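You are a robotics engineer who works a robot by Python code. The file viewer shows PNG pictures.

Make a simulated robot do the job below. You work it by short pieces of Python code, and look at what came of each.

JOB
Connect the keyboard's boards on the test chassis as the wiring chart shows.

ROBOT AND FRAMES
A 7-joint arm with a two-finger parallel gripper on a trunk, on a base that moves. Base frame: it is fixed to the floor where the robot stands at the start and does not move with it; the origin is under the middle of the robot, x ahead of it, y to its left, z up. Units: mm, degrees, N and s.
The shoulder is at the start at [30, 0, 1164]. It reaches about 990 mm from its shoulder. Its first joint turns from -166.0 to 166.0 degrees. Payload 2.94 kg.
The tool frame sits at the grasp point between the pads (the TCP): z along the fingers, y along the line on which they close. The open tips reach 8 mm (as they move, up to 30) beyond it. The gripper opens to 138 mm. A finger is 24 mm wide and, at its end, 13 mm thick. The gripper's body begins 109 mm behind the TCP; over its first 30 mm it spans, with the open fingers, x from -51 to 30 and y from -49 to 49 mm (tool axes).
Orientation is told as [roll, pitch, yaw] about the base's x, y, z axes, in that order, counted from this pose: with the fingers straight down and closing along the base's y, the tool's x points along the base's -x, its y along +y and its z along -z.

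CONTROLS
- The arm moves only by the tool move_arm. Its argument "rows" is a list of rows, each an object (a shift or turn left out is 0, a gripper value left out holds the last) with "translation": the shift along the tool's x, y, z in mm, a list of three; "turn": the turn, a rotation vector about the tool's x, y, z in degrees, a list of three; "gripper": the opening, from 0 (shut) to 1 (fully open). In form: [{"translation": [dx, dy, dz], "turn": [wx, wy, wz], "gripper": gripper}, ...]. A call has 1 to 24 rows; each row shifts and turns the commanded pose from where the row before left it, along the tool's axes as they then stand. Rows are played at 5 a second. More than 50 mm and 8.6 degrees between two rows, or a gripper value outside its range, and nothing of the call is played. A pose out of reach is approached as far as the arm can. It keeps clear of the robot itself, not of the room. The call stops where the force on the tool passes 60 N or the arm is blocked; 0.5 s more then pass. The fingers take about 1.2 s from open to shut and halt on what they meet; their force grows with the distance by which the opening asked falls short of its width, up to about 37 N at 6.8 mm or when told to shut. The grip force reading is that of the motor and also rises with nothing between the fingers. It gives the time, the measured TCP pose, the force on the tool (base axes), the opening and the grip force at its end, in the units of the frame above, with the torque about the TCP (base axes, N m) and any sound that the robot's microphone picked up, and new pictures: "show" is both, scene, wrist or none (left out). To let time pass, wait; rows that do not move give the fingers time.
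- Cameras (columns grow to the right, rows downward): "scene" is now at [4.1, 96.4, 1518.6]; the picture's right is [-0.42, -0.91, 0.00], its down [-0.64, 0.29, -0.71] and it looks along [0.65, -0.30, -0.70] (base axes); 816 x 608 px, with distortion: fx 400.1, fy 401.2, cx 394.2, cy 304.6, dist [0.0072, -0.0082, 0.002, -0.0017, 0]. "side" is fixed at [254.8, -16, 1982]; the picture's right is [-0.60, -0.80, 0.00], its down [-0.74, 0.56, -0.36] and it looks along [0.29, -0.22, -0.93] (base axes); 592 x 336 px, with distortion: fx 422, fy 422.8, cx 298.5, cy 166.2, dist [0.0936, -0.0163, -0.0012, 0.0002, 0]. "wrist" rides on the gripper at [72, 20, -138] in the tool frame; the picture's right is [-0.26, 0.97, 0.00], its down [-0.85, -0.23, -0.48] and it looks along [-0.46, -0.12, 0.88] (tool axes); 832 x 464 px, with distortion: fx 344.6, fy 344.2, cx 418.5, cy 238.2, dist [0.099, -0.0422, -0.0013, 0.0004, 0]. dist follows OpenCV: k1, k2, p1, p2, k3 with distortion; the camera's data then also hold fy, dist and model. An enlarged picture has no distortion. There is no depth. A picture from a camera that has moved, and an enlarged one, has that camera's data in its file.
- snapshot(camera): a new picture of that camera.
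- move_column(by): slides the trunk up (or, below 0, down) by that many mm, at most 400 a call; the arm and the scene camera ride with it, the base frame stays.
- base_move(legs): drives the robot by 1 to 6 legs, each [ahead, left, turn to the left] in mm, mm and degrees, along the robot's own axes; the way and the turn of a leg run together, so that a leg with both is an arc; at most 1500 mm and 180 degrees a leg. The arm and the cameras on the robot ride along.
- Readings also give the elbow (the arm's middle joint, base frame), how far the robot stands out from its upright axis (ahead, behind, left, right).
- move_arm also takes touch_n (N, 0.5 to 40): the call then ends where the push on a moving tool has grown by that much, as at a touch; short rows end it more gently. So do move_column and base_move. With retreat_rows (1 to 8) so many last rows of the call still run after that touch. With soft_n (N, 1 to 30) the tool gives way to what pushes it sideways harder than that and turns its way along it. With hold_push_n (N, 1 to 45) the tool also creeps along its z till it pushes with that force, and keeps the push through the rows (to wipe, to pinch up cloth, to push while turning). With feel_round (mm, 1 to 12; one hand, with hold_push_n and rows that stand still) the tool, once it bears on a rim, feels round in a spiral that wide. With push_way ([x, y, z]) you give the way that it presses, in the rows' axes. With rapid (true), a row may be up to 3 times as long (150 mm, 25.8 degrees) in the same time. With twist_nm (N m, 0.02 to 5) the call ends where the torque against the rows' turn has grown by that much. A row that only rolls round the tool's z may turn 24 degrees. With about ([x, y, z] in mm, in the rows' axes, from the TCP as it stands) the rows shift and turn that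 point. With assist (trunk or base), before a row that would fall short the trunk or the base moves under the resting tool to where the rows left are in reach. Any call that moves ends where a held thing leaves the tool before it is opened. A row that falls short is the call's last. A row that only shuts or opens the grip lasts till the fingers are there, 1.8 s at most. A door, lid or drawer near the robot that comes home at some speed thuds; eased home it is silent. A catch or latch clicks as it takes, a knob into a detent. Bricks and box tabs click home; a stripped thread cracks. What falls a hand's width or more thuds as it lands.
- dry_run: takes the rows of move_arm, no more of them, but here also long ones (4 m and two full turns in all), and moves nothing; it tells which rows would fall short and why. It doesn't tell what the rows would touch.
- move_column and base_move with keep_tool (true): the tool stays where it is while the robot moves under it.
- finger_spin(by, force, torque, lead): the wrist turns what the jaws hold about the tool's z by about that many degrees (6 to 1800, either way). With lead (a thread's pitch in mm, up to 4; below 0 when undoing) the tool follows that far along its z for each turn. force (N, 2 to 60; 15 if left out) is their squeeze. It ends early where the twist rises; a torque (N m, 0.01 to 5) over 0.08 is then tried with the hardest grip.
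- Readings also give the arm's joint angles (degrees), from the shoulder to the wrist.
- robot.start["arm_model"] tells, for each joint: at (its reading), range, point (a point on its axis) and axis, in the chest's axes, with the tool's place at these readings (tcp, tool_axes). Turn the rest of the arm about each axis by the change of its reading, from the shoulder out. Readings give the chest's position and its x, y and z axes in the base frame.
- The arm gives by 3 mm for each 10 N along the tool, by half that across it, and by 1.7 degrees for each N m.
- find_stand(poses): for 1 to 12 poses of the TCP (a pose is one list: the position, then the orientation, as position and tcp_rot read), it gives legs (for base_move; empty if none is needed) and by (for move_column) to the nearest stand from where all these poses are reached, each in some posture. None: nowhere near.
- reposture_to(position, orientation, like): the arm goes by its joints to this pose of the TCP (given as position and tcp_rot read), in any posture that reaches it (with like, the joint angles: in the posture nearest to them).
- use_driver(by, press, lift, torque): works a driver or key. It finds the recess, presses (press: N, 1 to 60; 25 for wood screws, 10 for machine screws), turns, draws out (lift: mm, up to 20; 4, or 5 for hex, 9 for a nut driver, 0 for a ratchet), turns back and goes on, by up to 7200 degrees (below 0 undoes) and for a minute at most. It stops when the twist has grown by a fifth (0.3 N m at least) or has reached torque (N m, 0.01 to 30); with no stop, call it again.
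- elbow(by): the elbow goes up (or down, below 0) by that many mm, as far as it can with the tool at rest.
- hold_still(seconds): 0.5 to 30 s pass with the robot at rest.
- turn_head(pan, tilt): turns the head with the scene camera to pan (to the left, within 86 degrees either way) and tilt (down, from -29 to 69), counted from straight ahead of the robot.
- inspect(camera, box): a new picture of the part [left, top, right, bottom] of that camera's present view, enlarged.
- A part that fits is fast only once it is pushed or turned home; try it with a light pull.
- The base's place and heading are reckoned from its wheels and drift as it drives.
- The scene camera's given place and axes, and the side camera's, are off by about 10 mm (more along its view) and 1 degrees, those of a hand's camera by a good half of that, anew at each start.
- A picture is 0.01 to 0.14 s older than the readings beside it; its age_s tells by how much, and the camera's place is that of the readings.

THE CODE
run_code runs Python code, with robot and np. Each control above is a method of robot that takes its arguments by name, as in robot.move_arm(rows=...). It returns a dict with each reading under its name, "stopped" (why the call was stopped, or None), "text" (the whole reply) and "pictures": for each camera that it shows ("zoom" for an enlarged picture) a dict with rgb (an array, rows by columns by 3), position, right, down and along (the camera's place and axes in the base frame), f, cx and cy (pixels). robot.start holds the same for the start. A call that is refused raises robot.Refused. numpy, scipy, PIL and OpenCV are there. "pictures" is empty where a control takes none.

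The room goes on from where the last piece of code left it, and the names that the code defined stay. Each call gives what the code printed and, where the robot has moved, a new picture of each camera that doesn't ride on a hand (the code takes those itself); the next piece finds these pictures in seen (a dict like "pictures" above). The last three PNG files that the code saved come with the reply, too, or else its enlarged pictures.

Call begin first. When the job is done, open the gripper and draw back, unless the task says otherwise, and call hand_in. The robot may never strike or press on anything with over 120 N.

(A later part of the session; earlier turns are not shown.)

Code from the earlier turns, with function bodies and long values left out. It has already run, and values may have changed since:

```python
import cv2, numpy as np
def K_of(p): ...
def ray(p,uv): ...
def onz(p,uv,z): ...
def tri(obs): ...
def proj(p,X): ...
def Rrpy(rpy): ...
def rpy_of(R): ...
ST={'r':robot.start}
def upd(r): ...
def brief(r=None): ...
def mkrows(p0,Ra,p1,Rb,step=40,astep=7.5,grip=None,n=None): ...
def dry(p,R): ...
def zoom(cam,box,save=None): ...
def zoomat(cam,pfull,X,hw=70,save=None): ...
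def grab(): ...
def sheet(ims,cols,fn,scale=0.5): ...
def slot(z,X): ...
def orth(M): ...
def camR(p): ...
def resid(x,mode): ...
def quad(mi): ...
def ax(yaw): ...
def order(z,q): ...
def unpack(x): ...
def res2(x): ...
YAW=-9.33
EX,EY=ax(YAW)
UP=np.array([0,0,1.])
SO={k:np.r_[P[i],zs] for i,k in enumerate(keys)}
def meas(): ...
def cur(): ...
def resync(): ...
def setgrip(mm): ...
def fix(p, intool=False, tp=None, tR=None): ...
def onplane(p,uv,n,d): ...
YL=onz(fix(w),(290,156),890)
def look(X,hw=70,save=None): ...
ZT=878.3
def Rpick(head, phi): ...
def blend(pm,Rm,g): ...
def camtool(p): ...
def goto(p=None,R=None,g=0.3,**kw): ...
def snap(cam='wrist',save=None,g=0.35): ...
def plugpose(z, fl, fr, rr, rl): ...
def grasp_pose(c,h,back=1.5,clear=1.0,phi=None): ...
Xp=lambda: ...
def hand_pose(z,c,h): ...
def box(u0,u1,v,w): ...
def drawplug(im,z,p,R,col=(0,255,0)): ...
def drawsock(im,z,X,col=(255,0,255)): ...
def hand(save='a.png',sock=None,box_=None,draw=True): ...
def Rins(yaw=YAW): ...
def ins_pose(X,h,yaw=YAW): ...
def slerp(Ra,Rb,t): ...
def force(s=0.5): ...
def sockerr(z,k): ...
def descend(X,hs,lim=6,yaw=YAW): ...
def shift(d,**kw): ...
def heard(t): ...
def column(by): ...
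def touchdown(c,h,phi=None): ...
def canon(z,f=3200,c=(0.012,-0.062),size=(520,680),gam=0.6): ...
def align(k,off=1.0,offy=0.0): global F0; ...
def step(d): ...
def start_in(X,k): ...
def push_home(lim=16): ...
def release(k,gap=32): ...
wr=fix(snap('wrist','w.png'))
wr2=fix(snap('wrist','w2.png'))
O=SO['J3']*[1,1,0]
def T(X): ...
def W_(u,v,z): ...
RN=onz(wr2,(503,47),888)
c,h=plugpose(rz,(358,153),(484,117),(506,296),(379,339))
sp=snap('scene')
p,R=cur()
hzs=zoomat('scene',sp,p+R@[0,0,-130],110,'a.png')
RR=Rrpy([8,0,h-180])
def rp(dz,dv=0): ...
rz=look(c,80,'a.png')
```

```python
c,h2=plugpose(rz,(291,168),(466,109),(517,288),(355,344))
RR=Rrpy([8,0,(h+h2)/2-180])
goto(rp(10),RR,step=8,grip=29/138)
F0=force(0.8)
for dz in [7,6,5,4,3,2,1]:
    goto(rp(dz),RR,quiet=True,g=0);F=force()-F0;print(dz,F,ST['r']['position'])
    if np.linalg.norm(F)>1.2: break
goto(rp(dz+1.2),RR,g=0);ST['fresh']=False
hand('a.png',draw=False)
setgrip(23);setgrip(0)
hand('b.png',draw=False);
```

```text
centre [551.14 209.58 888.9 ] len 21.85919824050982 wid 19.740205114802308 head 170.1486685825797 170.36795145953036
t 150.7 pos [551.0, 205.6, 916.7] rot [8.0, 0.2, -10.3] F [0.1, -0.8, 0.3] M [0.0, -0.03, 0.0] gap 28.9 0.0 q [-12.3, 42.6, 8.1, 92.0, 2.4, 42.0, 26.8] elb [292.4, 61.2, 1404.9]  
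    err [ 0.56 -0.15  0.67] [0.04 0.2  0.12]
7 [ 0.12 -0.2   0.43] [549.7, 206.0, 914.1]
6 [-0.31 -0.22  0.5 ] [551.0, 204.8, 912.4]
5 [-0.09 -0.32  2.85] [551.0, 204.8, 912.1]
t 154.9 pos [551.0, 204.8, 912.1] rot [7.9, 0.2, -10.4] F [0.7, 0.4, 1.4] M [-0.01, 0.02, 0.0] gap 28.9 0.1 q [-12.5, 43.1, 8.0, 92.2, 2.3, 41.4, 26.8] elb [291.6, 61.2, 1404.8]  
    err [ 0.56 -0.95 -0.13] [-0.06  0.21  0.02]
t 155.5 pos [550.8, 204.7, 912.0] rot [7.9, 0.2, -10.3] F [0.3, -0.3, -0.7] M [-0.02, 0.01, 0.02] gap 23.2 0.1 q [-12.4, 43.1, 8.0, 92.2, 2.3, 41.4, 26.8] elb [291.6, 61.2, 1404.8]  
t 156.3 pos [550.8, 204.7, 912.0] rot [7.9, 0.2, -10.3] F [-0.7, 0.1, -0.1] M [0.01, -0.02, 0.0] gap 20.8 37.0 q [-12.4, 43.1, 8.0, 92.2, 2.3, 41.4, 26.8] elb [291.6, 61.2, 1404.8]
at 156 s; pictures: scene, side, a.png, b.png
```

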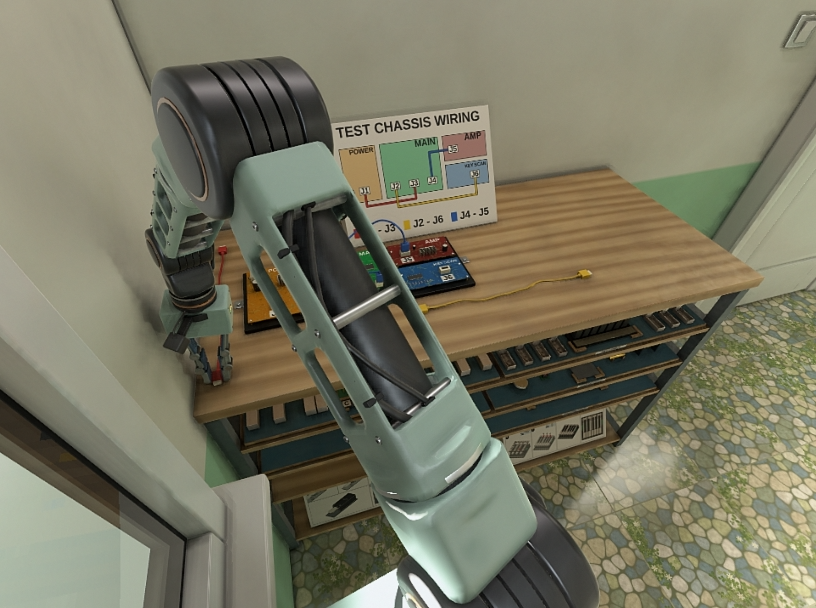

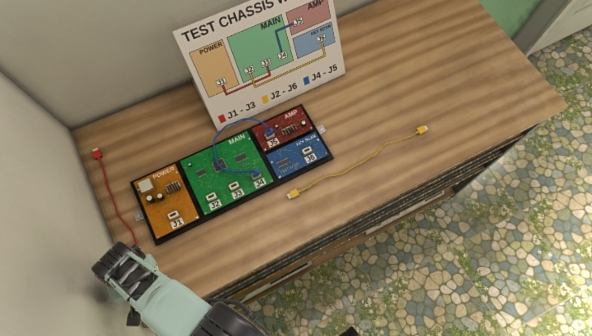

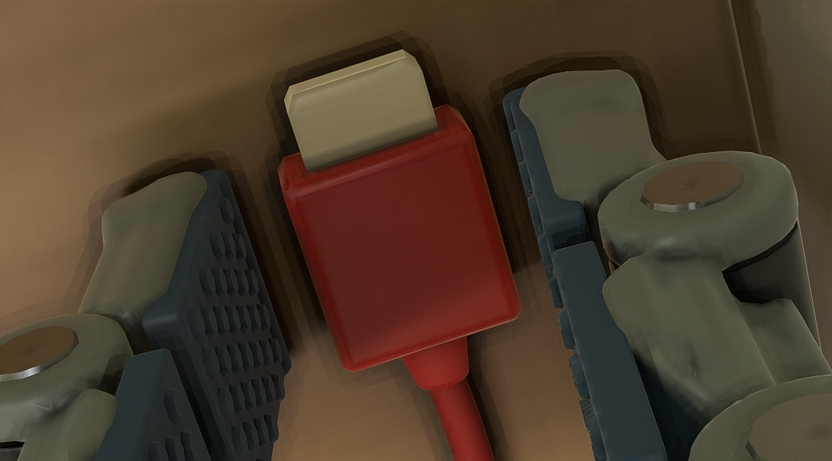

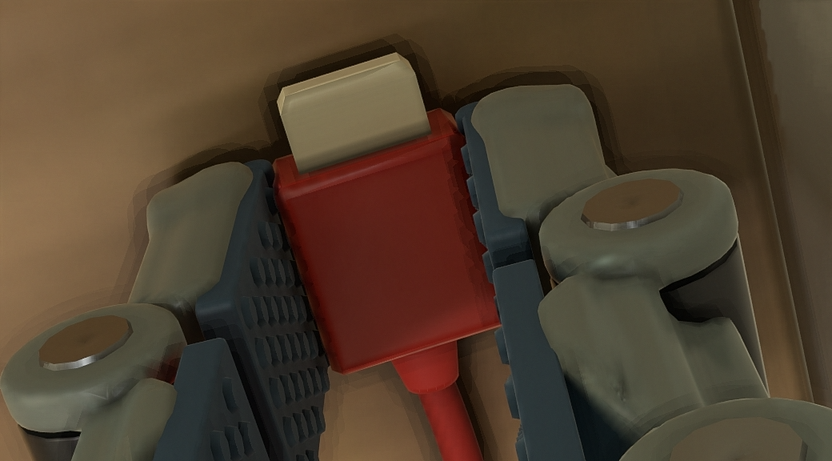

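```python
p,R=cur();print(T(p))
goto(p+[0,0,30]-8*EY-5*EX,R,step=8)
goto(W_(-200,265,1040),R,step=15)
snap('wrist','w.png')
goto(W_(-250,255,1130),R,step=15)
snap('wrist','w2.png');
```

```text
[-143.6   289.06  912.23]
t 157.6 pos [544.2, 198.4, 941.9] rot [7.9, 0.2, -10.3] F [-0.3, 0.6, 0.0] M [0.01, -0.03, 0.03] gap 20.8 36.9 q [-11.7, 39.1, 8.3, 93.7, 2.7, 44.0, 26.4] elb [279.0, 57.0, 1423.7]  
    err [-0.01 -0.27 -0.33] [-0.06  0.21  0.12]
t 159.7 pos [491.5, 189.9, 1042.5] rot [7.9, 0.2, -10.4] F [0.5, 0.4, -0.2] M [-0.04, 0.01, 0.01] gap 20.8 36.5 q [-11.3, 23.5, 9.2, 101.6, 4.2, 51.6, 27.5] elb [200.2, 38.6, 1482.1]  
    err [ 0.62 -1.25  2.5 ] [-0.06  0.21  0.02]
t 161.5 pos [438.1, 190.3, 1129.2] rot [7.9, 0.2, -10.3] F [0.0, -0.6, -0.5] M [0.01, 0.03, 0.0] gap 20.8 36.9 q [-11.8, 10.4, 10.1, 104.1, 5.6, 61.7, 29.6] elb [122.1, 27.7, 1511.6]  
    err [-1.82  0.91 -0.8 ] [-0.06  0.21  0.12]
at 162 s; pictures: scene, side, w.png, w2.png
```

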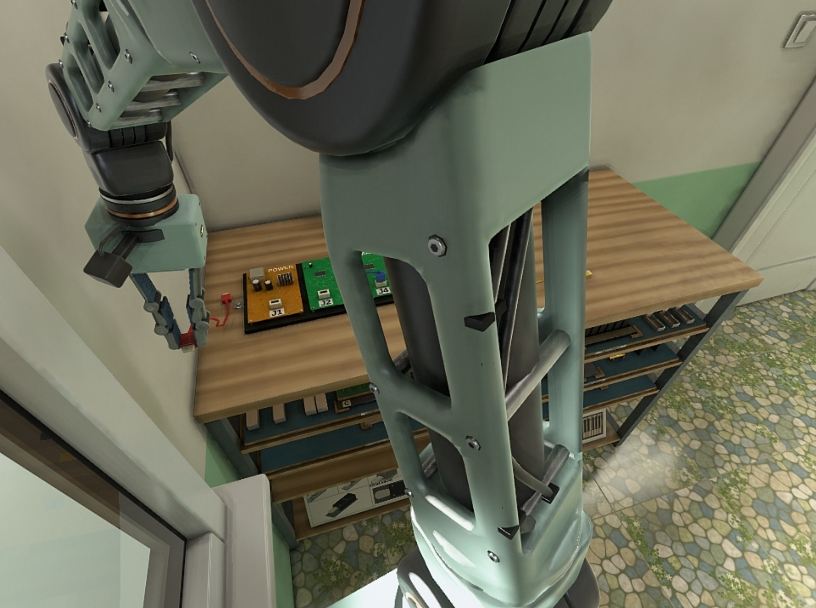

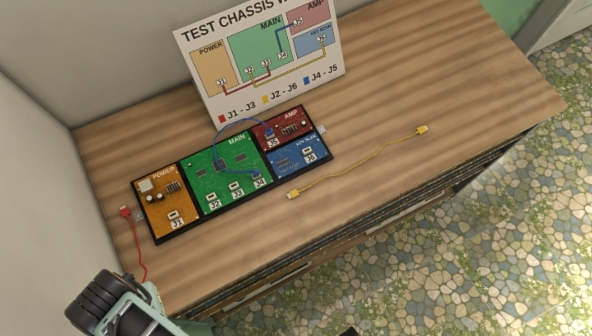

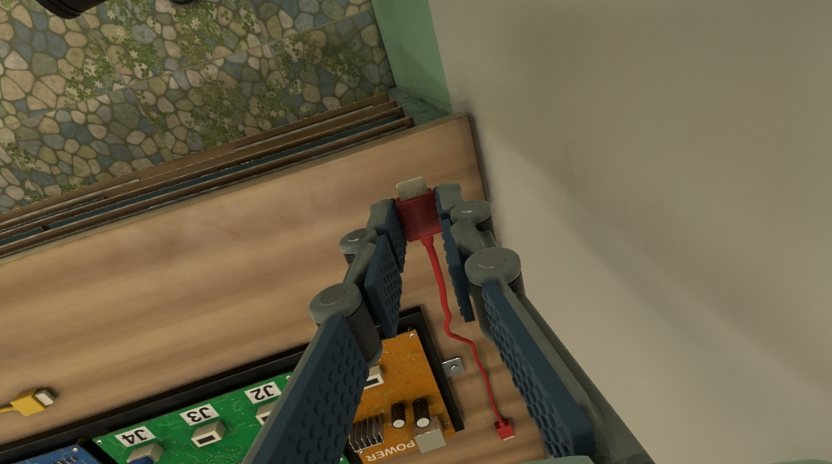

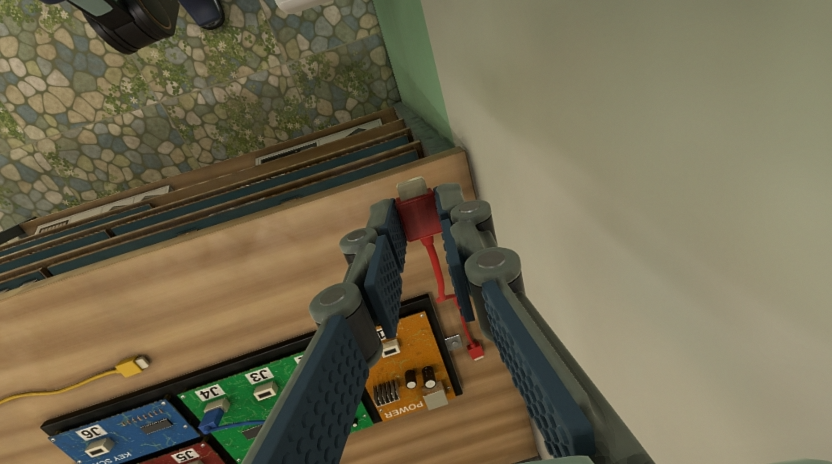

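```python
goto(W_(-310,235,1180),Rrpy([8,0,0]),step=12)
s_=snap('side','s1.png')
goto(W_(-340,170,1180),Rrpy([0,0,20]),step=12)
snap('wrist','w2.png');
```

```text
t 164.6 pos [379.9, 179.1, 1179.9] rot [7.9, -0.3, -0.2] F [-0.5, -0.3, 0.1] M [0.0, -0.02, 0.04] gap 20.8 36.8 q [-11.2, -0.3, 10.9, 108.2, 7.8, 69.0, 19.8] elb [59.7, 16.7, 1524.8]  
    err [ 2.42 -0.28 -0.1 ] [-0.1 -0.3 -0.2]
t 167.2 pos [337.7, 120.1, 1180.7] rot [-0.1, -0.2, 19.9] F [-0.2, -0.3, -0.1] M [0.01, 0.01, 0.03] gap 20.8 36.5 q [-37.9, -7.9, -14.9, 115.3, -2.2, 72.3, 3.9] elb [20.9, -15.5, 1525.6]  
    err [ 0.36 -0.    0.7 ] [-0.03 -0.22 -0.1 ]
at 167 s; pictures: scene, side, s1.png, w2.png
```

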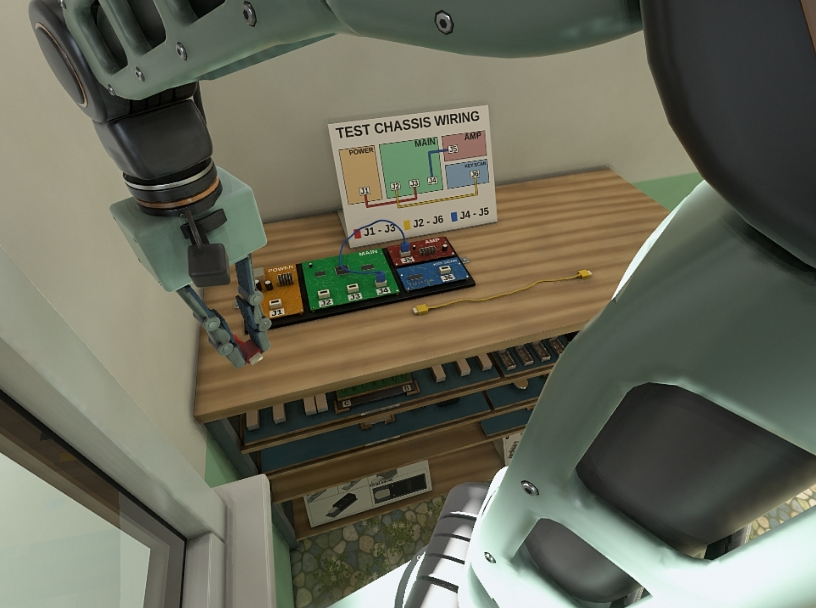

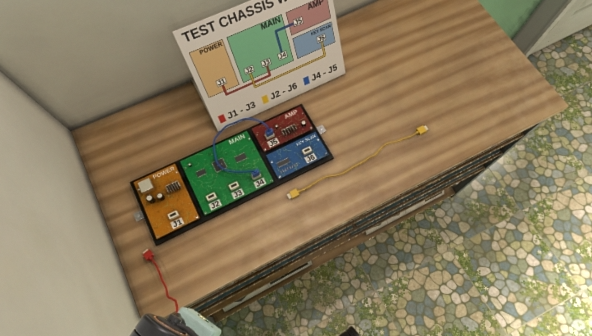

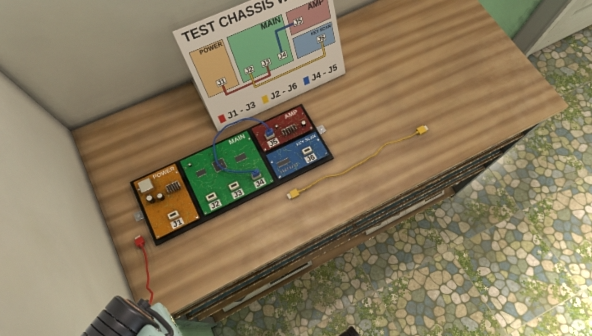

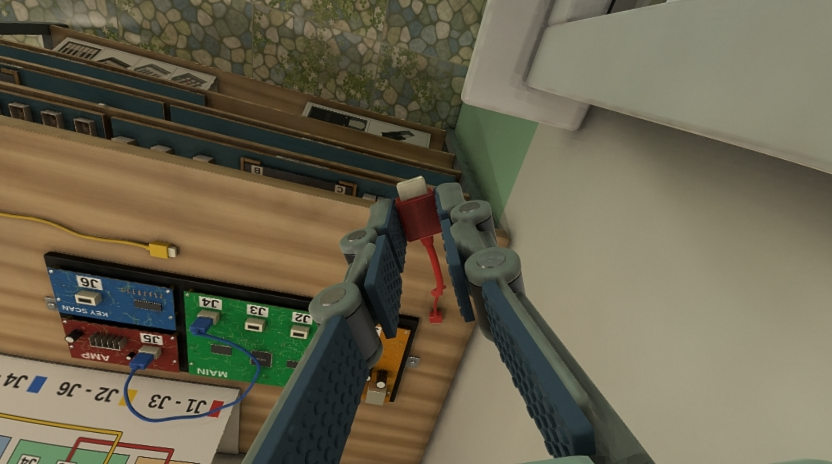

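```python
goto(W_(-335,60,1160),Rrpy([0,0,40]),step=14)
goto(W_(-295,-60,1120),Rrpy([0,0,58]),step=14)
s_=snap('side','s1.png')
goto(W_(-200,-150,1020),Rrpy([0,0,72]),step=14)
```

```text
t 169.3 pos [324.5, 10.9, 1160.3] rot [0.0, -0.3, 39.8] F [0.2, 0.5, -0.2] M [-0.02, 0.03, -0.02] gap 20.8 36.6 q [-36.4, -14.8, -28.7, 123.2, -7.4, 69.9, -28.8] elb [-8.6, -50.9, 1521.8]  
    err [0.06 0.15 0.3 ] [ 0.19 -0.23 -0.2 ]
t 171.9 pos [345.9, -115.6, 1119.0] rot [0.0, 0.4, 58.1] F [-0.5, -0.8, 0.2] M [-0.04, 0.01, 0.06] gap 20.8 36.6 q [-31.8, -5.8, -48.6, 121.8, -5.4, 62.2, -72.2] elb [30.8, -31.5, 1521.2]  
    err [ 1.45 -1.45 -1.  ] [-0.34  0.21  0.1 ]
t 174.8 pos [423.8, -217.0, 1020.5] rot [-0.3, -0.3, 72.0] F [-0.7, 0.0, -0.7] M [-0.03, -0.02, -0.02] gap 20.8 37.1 q [-7.9, 26.9, -45.8, 109.4, 24.1, 53.5, -121.3] elb [215.7, 2.2, 1473.0]  
    err [0.2  1.36 0.5 ] [ 0.19 -0.38 -0.  ]
at 175 s; pictures: scene, side, s1.png
```

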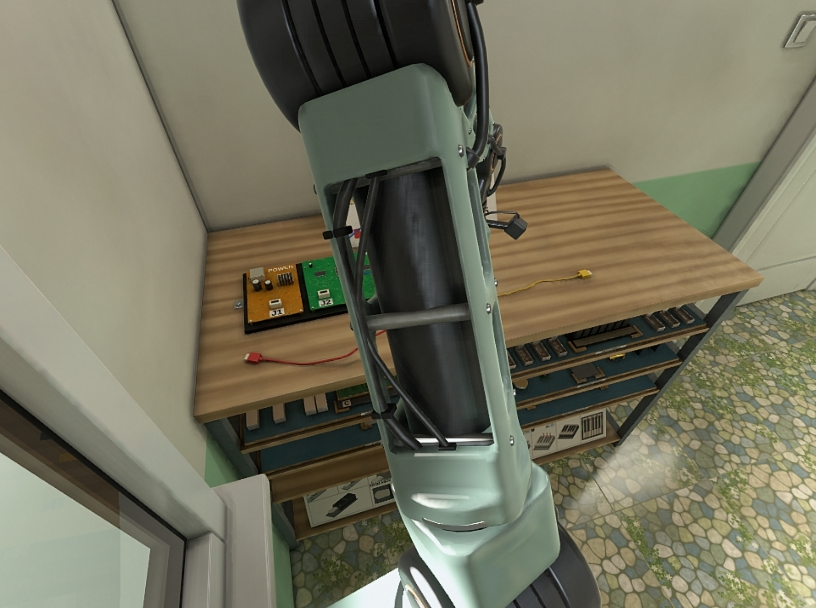

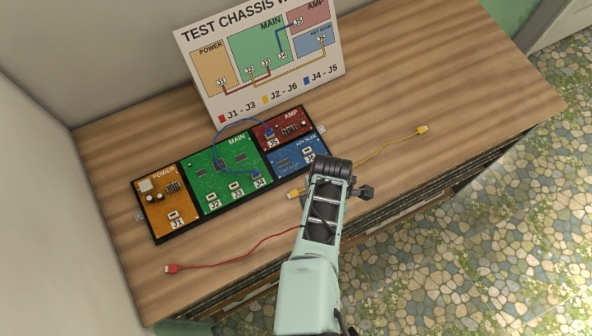

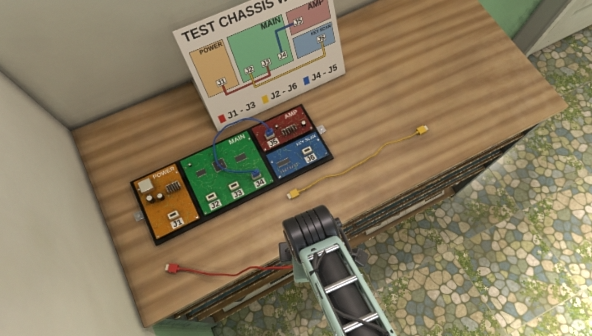

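```python
print(T(onz(seen['side'],(172,269),887)))
RD=Rrpy([8,0,YAW+90])
goto(W_(-152,-195,935),RD,step=14)
F0=force()
goto(W_(-152,-198,914),RD,step=6,g=0);print(force()-F0)
goto(W_(-152,-198,912.8),RD,step=6,g=0);print(force()-F0)
hand('a.png',draw=False)
setgrip(25);setgrip(36)
p,R=cur();goto(p+[0,0,50],R,step=12)
cN=np.r_[(p+R@[0,0,28])[:2],888]
b1=look(cN,80,'b.png');snap('wrist','w.png');
```

```text
[-119.65  234.7   887.  ]
t 177.5 pos [462.3, -268.4, 933.8] rot [7.7, -0.1, 80.4] F [0.1, 0.1, -0.5] M [0.01, -0.01, 0.0] gap 20.8 36.9 q [5.1, 47.0, -37.3, 91.2, 27.2, 59.3, -131.0] elb [308.2, -45.2, 1387.8]  
    err [-1.37  2.15 -1.2 ] [ 0.05 -0.31 -0.27]
t 179.3 pos [462.6, -273.1, 914.7] rot [8.1, -0.2, 80.7] F [0.2, 0.8, 0.2] M [-0.02, -0.02, 0.03] gap 20.8 36.8 q [6.4, 49.1, -36.0, 90.7, 27.8, 57.6, -131.7] elb [317.4, -53.0, 1378.4]  
    err [-0.59  0.41  0.7 ] [0.21 0.07 0.03]
[-0.42  0.24 -0.16]
t 180.1 pos [461.8, -272.8, 912.5] rot [8.1, -0.2, 80.7] F [-0.3, 0.3, 0.3] M [0.01, 0.02, 0.01] gap 20.8 36.3 q [6.4, 49.2, -35.9, 90.7, 27.9, 57.6, -131.7] elb [317.7, -51.3, 1379.0]  
    err [-1.39  0.71 -0.3 ] [0.21 0.07 0.03]
[ 0.33  0.18 -0.3 ]
t 181.4 pos [461.7, -272.8, 912.5] rot [8.1, -0.2, 80.7] F [-0.2, 0.1, -0.3] M [0.01, 0.01, 0.0] gap 25.0 0.0 q [6.4, 49.2, -35.9, 90.7, 27.9, 57.5, -131.7] elb [317.1, -50.7, 1378.1]  
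t 182.0 pos [461.8, -272.8, 912.5] rot [8.1, -0.2, 80.7] F [0.2, -0.2, -0.3] M [0.03, -0.01, -0.02] gap 36.3 0.2 q [6.4, 49.2, -35.9, 90.7, 27.9, 57.5, -131.7] elb [317.1, -50.7, 1378.1]  
t 183.4 pos [461.3, -273.0, 962.2] rot [8.0, -0.2, 80.7] F [0.2, 0.7, 0.2] M [0.01, 0.0, -0.01] gap 36.3 0.1 q [4.6, 45.0, -38.8, 89.9, 25.9, 62.7, -130.8] elb [303.8, -42.1, 1399.6]  
    err [-1.47 -0.12 -0.88] [ 0.13 -0.03  0.05]
at 183 s; pictures: scene, side, a.png, b.png, w.png
```

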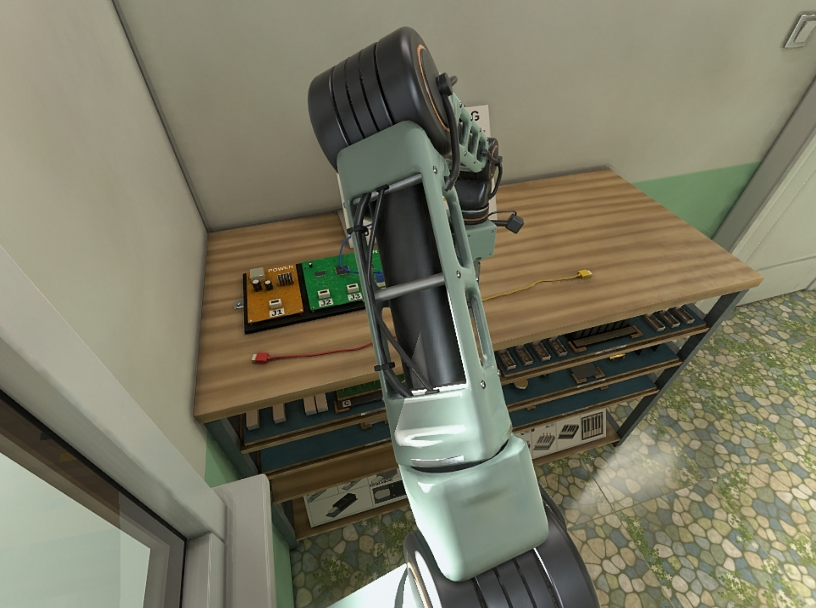

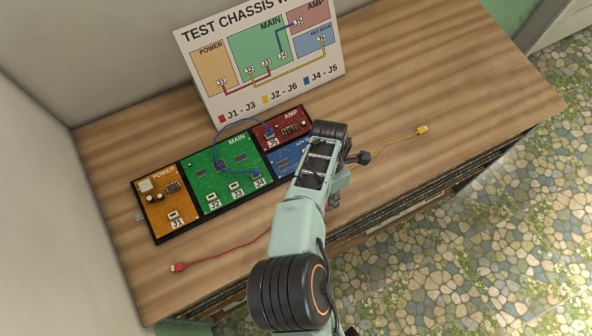

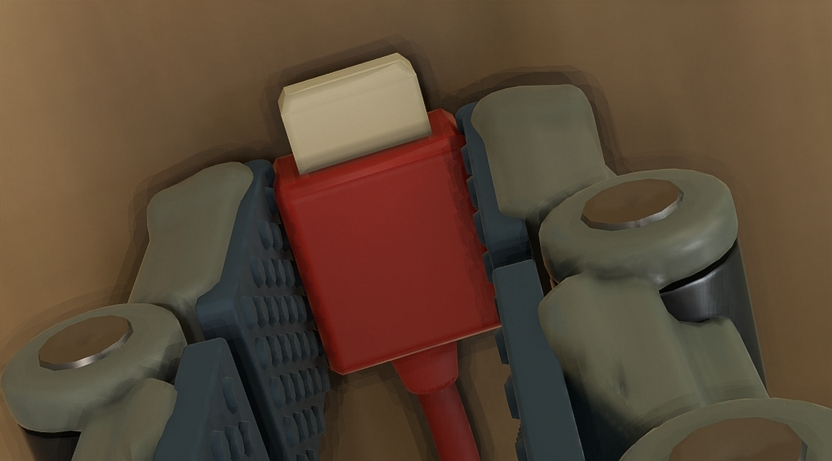

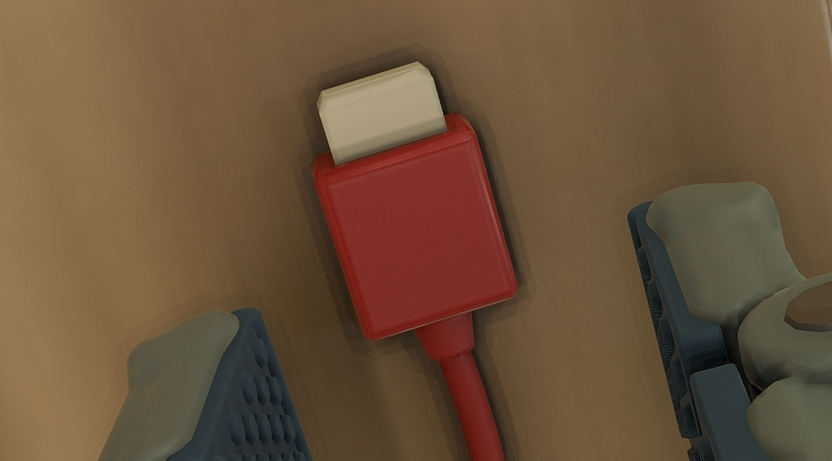

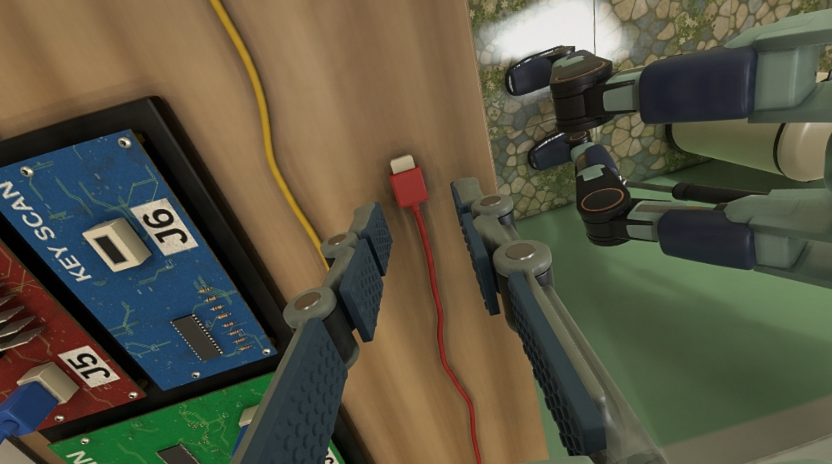

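```python
c,h=plugpose(b1,(314,175),(474,128),(518,295),(367,342))
r=upd(robot.elbow(by=100));brief(r);resync()
gp,gR=grasp_pose(c,h,back=1.0,clear=3.3)
t=dry(gp+[0,0,35],gR);print(t)
if t.startswith('every'):
    goto(gp+[0,0,35],gR,astep=6,grip=40/138)
    b2=look(c,90,'a.png')
```

```text
centre [ 458.98 -271.55  888.9 ] len 22.081147088185855 wid 19.782755722424362 head -99.96650389269266 -99.89597396326788
t 184.3 pos [461.0, -273.3, 962.4] rot [8.2, -0.2, 80.7] F [0.3, 0.0, -0.1] M [0.03, 0.01, 0.02] gap 36.3 0.1 q [14.4, 41.0, -23.7, 89.7, 13.9, 60.2, -122.2] elb [276.0, -78.1, 1415.3]  
every row is in reach
t 186.5 pos [463.7, -257.1, 944.7] rot [0.2, 50.2, 80.3] F [0.4, 0.4, 0.1] M [0.0, 0.01, -0.01] gap 40.7 0.1 q [-33.0, 58.2, -52.3, 107.4, -13.0, 35.4, -73.1] elb [308.0, 151.0, 1335.4]  
    err [ 2.17 -0.07  0.91] [-0.18  0.16  0.08]
at 186 s; pictures: scene, side, a.png
```

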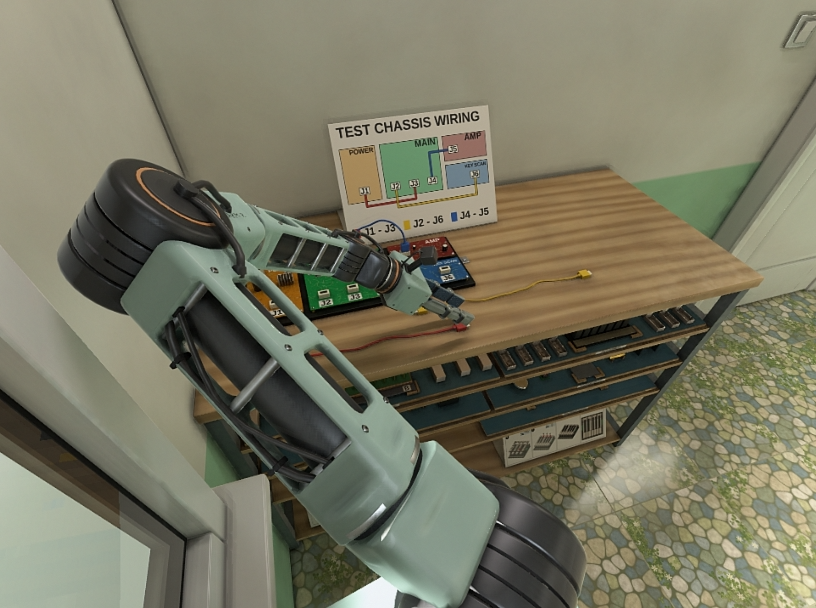

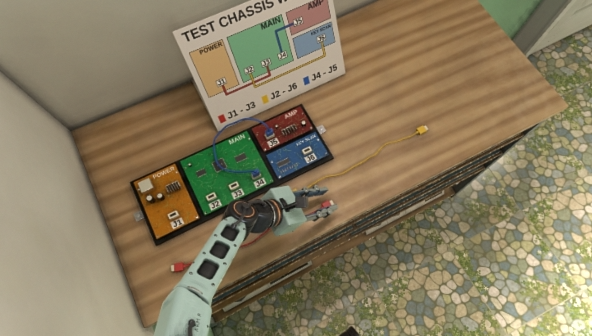

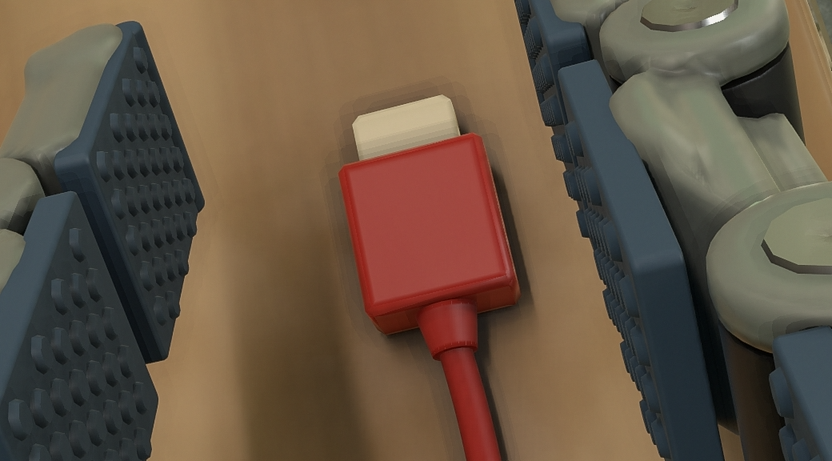

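```python
r=upd(robot.elbow(by=150));brief(r);print(r['text'].split('time_s')[0]);blend(*meas(),0.5);ST['fresh']=True
b2=look(c,90,'a.png')
```

```text
t 187.8 pos [463.5, -257.4, 944.7] rot [0.2, 50.2, 80.2] F [0.9, -0.1, -0.3] M [0.03, 0.0, -0.01] gap 40.7 0.0 q [-8.5, 44.3, -18.6, 107.4, -53.0, 49.0, -42.9] elb [303.4, 31.0, 1400.1]
at 188 s; pictures: scene, side, a.png
```

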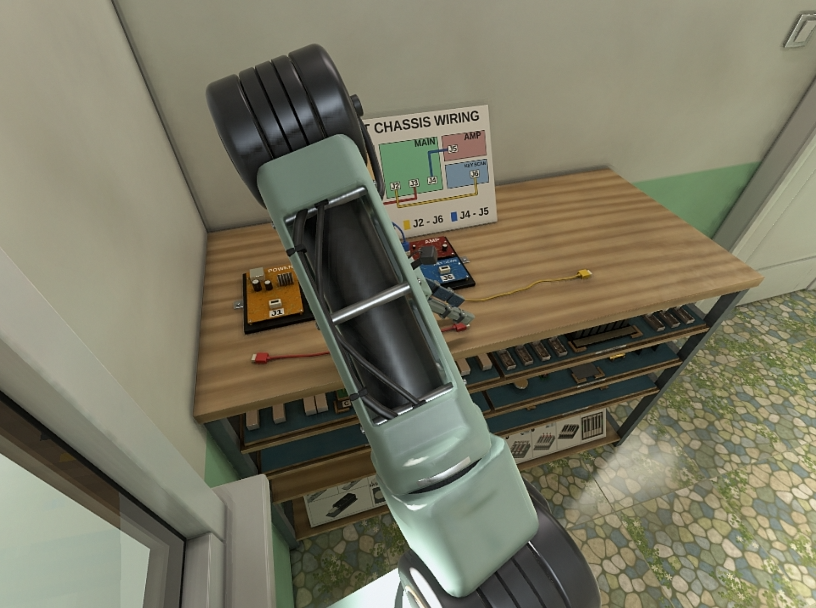

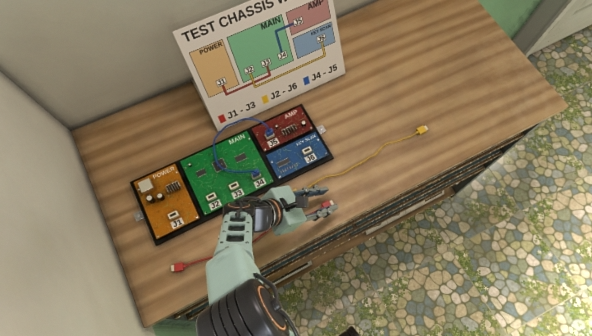

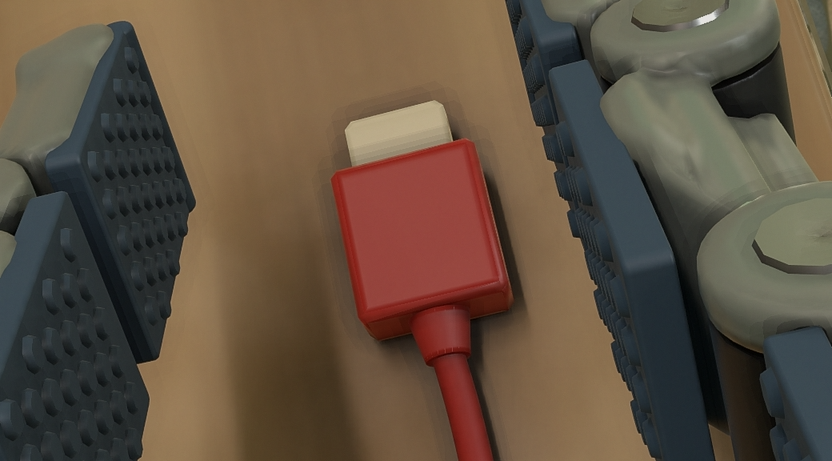

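```python
c,h2=plugpose(b2,(331,175),(473,138),(509,286),(362,323));h=(h+h2)/2
gp,gR=touchdown(c,h);ST['fresh']=False
hz=hand('a.png')
```

```text
centre [ 458.68 -271.72  888.9 ] len 21.64686767404481 wid 19.92519550178533 head -99.22140383323175 -98.98909419928252
t 188.9 pos [460.5, -257.9, 912.2] rot [0.4, 50.2, 80.9] F [-0.1, -0.4, -0.7] M [0.0, -0.02, -0.01] gap 32.6 0.1 q [-8.2, 48.4, -18.2, 107.4, -55.1, 46.4, -38.9] elb [320.9, 32.7, 1380.7]  
    err [-0.62 -0.72 -1.59] [-0.16  0.29  0.11]
F0 [-0.05 -0.26 -0.09]
2.5 [ 0.26  0.   -0.25] [460.0, -256.4, 910.8]
1.5 [ 0.22 -0.09  0.35] [461.6, -257.6, 909.3]
0.5 [ 0.    0.28 -0.05] [462.1, -257.0, 908.6]
-0.5 [0.15 0.35 2.4 ] [462.0, -256.9, 908.4]
t 194.0 pos [461.9, -256.7, 909.1] rot [0.3, 50.1, 80.8] F [0.2, 0.3, -0.1] M [0.0, 0.0, -0.02] gap 32.6 0.1 q [-8.3, 48.8, -18.2, 107.3, -55.1, 46.2, -38.5] elb [319.6, 30.8, 1375.7]  
    err [ 0.78  0.48 -1.29] [-0.07  0.21  0.09]
[ 0.15  0.19 -0.01]
at 195 s; pictures: scene, side, a.png
```

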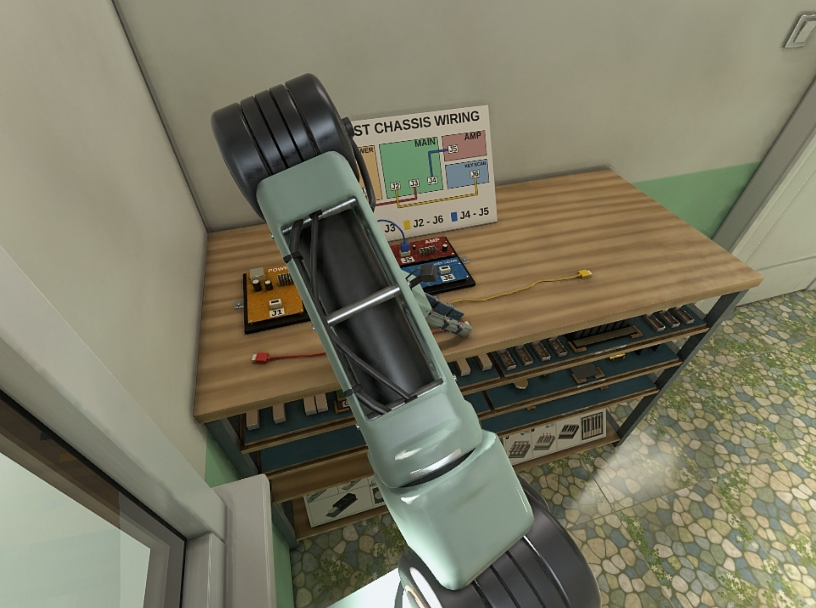

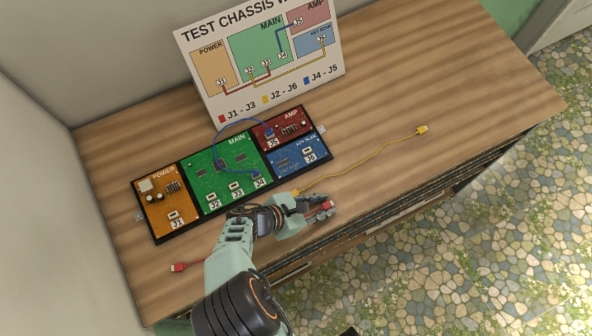

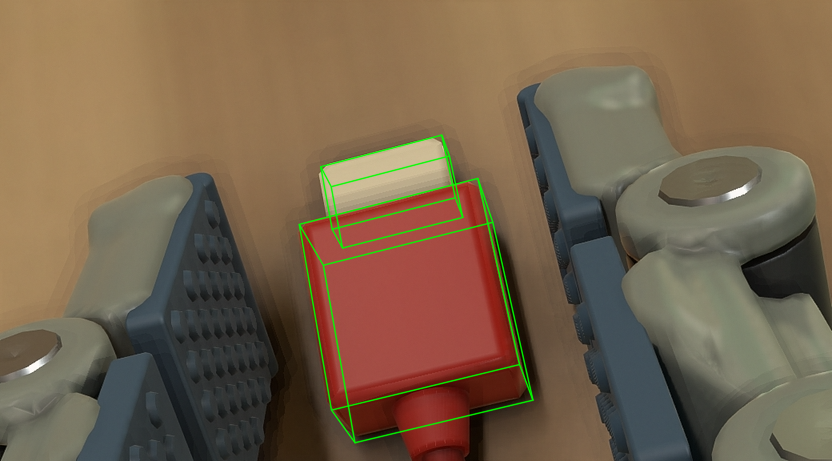

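```python
setgrip(22);setgrip(0)
p,R=cur();goto(p+[0,0,35],R,step=10)
hz=hand('a.png')
goto(W_(-145,-160,1000),gR,step=20)
column(-150)
r=upd(robot.elbow(by=100));brief(r);resync()
iR=Rins()
goto(W_(-120,-140,1030),slerp(gR,iR,0.5),astep=6)
snap('side','s1.png')
goto(W_(-80,-80,1030),iR,astep=6)
snap('wrist','w.png');
```

```text
t 195.1 pos [460.4, -256.8, 909.9] rot [-0.3, 50.2, 80.2] F [0.3, -0.4, -1.0] M [0.0, 0.01, -0.03] gap 22.0 0.1 q [-8.6, 48.8, -18.4, 107.6, -55.5, 45.9, -37.7] elb [321.4, 30.6, 1375.4]  
t 195.9 pos [460.4, -256.8, 909.9] rot [-0.3, 50.2, 80.2] F [-0.3, 0.2, -0.5] M [-0.01, 0.06, 0.02] gap 19.8 37.0 q [-8.6, 48.8, -18.4, 107.6, -55.4, 45.9, -37.7] elb [321.4, 30.6, 1375.4]  
t 197.2 pos [462.0, -256.2, 944.9] rot [-0.3, 50.2, 80.2] F [-0.2, 0.9, 0.2] M [0.01, 0.0, 0.0] gap 19.8 36.1 q [-8.5, 43.8, -18.3, 108.7, -54.6, 48.3, -41.3] elb [300.8, 32.1, 1405.3]  
    err [ 0.88  0.98 -0.49] [-0.23 -0.16 -0.05]
t 198.4 pos [476.3, -236.5, 999.9] rot [0.3, 50.0, 80.9] F [0.7, 0.1, -0.8] M [-0.02, 0.01, -0.02] gap 19.8 36.3 q [-9.2, 37.8, -16.4, 106.1, -50.8, 55.7, -48.4] elb [273.0, 30.4, 1429.4]  
    err [ 0.04  0.64 -0.1 ] [0.03 0.19 0.19]
t 201.2 pos [475.1, -238.0, 1000.3] rot [0.2, 50.0, 80.8] F [0.4, -1.0, -0.5] M [-0.01, -0.01, 0.0] gap 19.8 36.5 q [-8.8, 23.0, -15.8, 100.3, -47.5, 69.8, -64.4] elb [200.4, 15.9, 1331.0]  
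t 201.7 pos [475.2, -238.0, 999.8] rot [0.3, 50.0, 80.8] F [0.5, -0.2, 0.0] M [0.04, -0.02, 0.01] gap 19.8 36.6 q [-8.8, 23.0, -15.8, 100.3, -47.5, 69.8, -64.4] elb [202.1, 19.9, 1332.8]  
t 204.3 pos [505.1, -220.7, 1029.1] rot [-19.4, 4.4, 33.7] F [-0.3, 0.3, -0.1] M [0.03, 0.01, -0.02] gap 19.8 36.5 q [3.3, 13.9, -16.5, 93.9, -12.8, 60.3, -48.2] elb [146.7, -17.2, 1355.7]  
    err [ 0.93  0.76 -0.9 ] [ 0.25 -0.21 -0.22]
t 206.8 pos [554.1, -168.9, 1030.1] rot [0.3, -40.1, -9.4] F [-0.4, -0.1, 0.2] M [0.02, 0.01, 0.0] gap 19.8 36.6 q [7.3, 3.3, -15.2, 114.8, 23.2, 24.4, -30.9] elb [83.8, -17.1, 1372.4]  
    err [ 0.73 -0.16  0.1 ] [ 0.21 -0.14  0.12]
at 207 s; pictures: scene, side, a.png, s1.png, w.png
```

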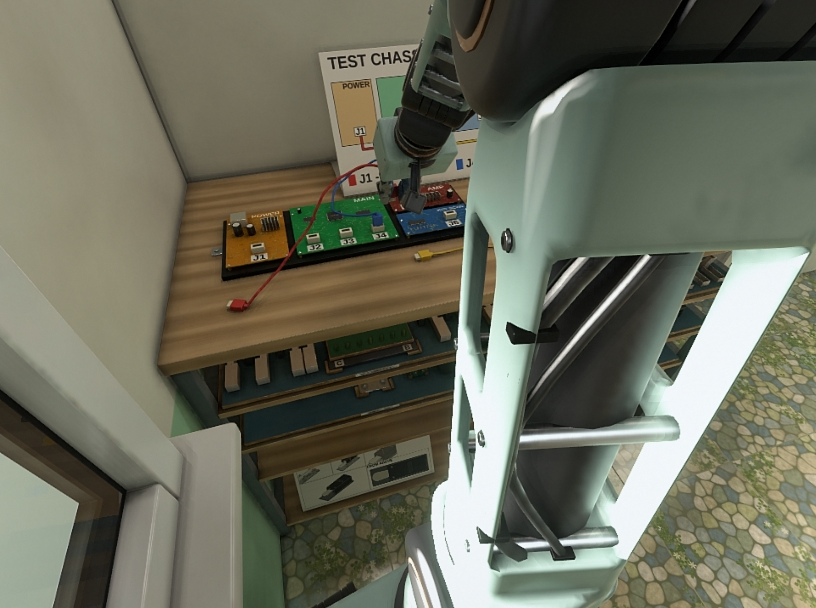

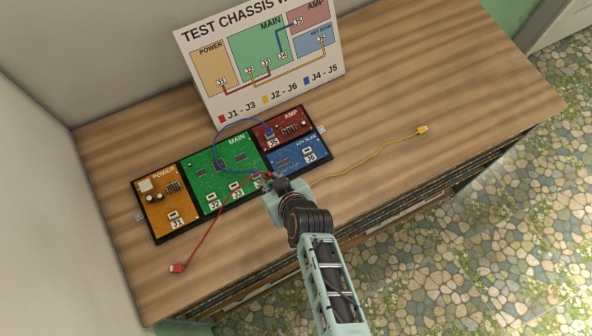

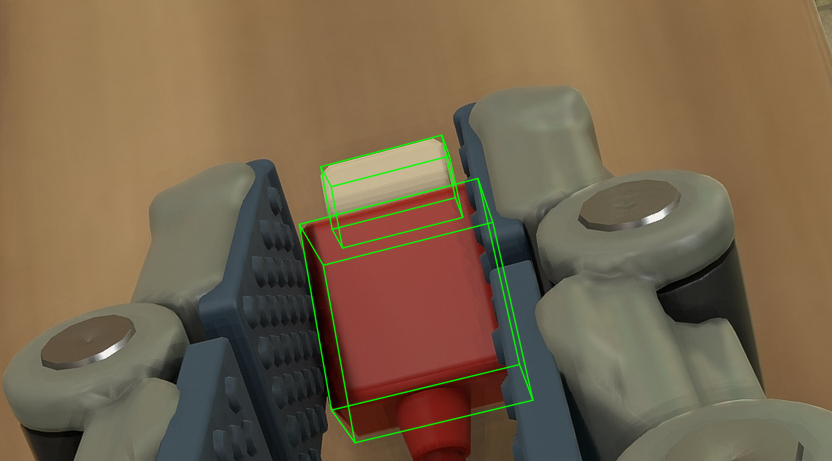

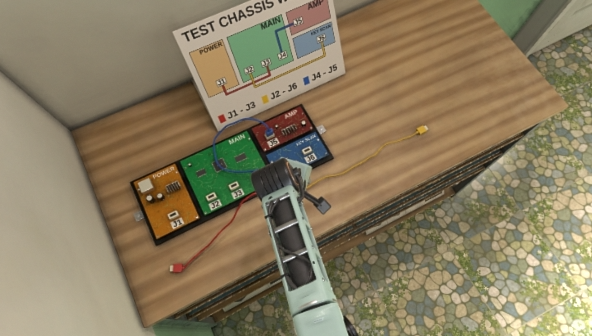

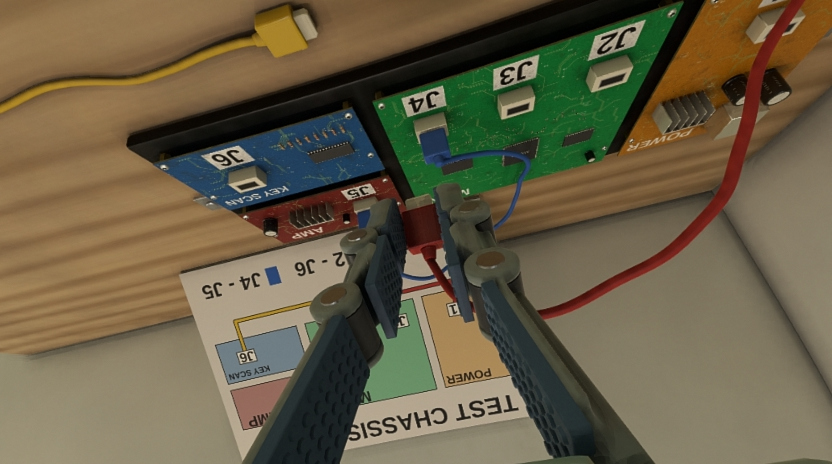

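```python
goto(W_(-35,-10,1010),iR,step=15)
X=align('J3');hz=start_in(X,'J3')
```

```text
t 208.5 pos [609.4, -106.5, 1009.8] rot [-0.4, -40.2, -8.8] F [0.0, 0.1, -0.1] M [0.02, -0.04, 0.03] gap 19.8 36.8 q [-2.9, 10.0, -15.3, 110.5, 10.7, 20.0, -10.9] elb [122.8, -4.8, 1363.9]  
    err [ 0.28  0.46 -0.2 ] [-0.33 -0.15  0.27]
t 209.4 pos [620.8, -98.0, 988.1] rot [-0.3, -40.2, -8.8] F [0.0, -0.5, -0.5] M [0.01, 0.04, -0.02] gap 19.8 36.8 q [-3.3, 13.1, -14.6, 110.5, 11.5, 17.0, -10.4] elb [145.1, 0.6, 1357.9]  
    err [ 0.07  0.69 -0.5 ] [-0.26 -0.16  0.34]
t 210.5 pos [619.1, -99.1, 960.7] rot [-0.3, -39.9, -9.4] F [0.0, 0.6, 0.6] M [-0.01, -0.03, -0.02] gap 19.8 36.9 q [-1.4, 15.1, -12.5, 112.5, 13.6, 13.2, -12.1] elb [155.3, -6.8, 1354.5]  
    err [-1.63 -0.41  0.1 ] [-0.21  0.14 -0.26]
slot seen off by ex 0.07 ey 0.62 sides [15.13  5.83 15.32  6.13]
t 211.3 pos [622.5, -98.4, 953.8] rot [0.3, -39.9, -9.6] F [0.6, 0.0, -0.2] M [0.02, 0.02, -0.04] gap 19.8 36.8 q [0.1, 16.0, -10.9, 112.5, 14.9, 12.2, -13.3] elb [160.7, -5.9, 1351.2]  
    err [ 0.61 -0.15  0.2 ] [ 0.24  0.06 -0.08]
slot seen off by ex -1.46 ey -0.30 sides [15.26  5.94 15.26  6.25]
cmd z 948.6 F(ex,ey,z) 0.4 -0.1 -0.2 pos [621.0, -99.0, 948.2] M [0.0, -0.02, 0.0] []
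cmd z 947.6 F(ex,ey,z) 1.7 -0.8 1.0 pos [621.9, -98.4, 948.7] M [-0.07, -0.1, -0.03] []
cmd z 946.6 F(ex,ey,z) 1.0 0.0 1.4 pos [621.3, -97.8, 947.8] M [-0.01, -0.06, 0.0] []
cmd z 945.6 F(ex,ey,z) 0.7 0.0 2.2 pos [621.3, -97.8, 947.6] M [-0.02, -0.08, 0.06] []
cmd z 944.6 F(ex,ey,z) 0.1 -0.1 3.5 pos [621.0, -98.9, 946.0] M [-0.01, -0.1, 0.0] []
cmd z 943.6 F(ex,ey,z) -0.0 -0.4 5.3 pos [621.0, -98.9, 945.6] M [0.0, -0.11, 0.03] []
at 218 s; pictures: scene, side, a.png, b.png
```

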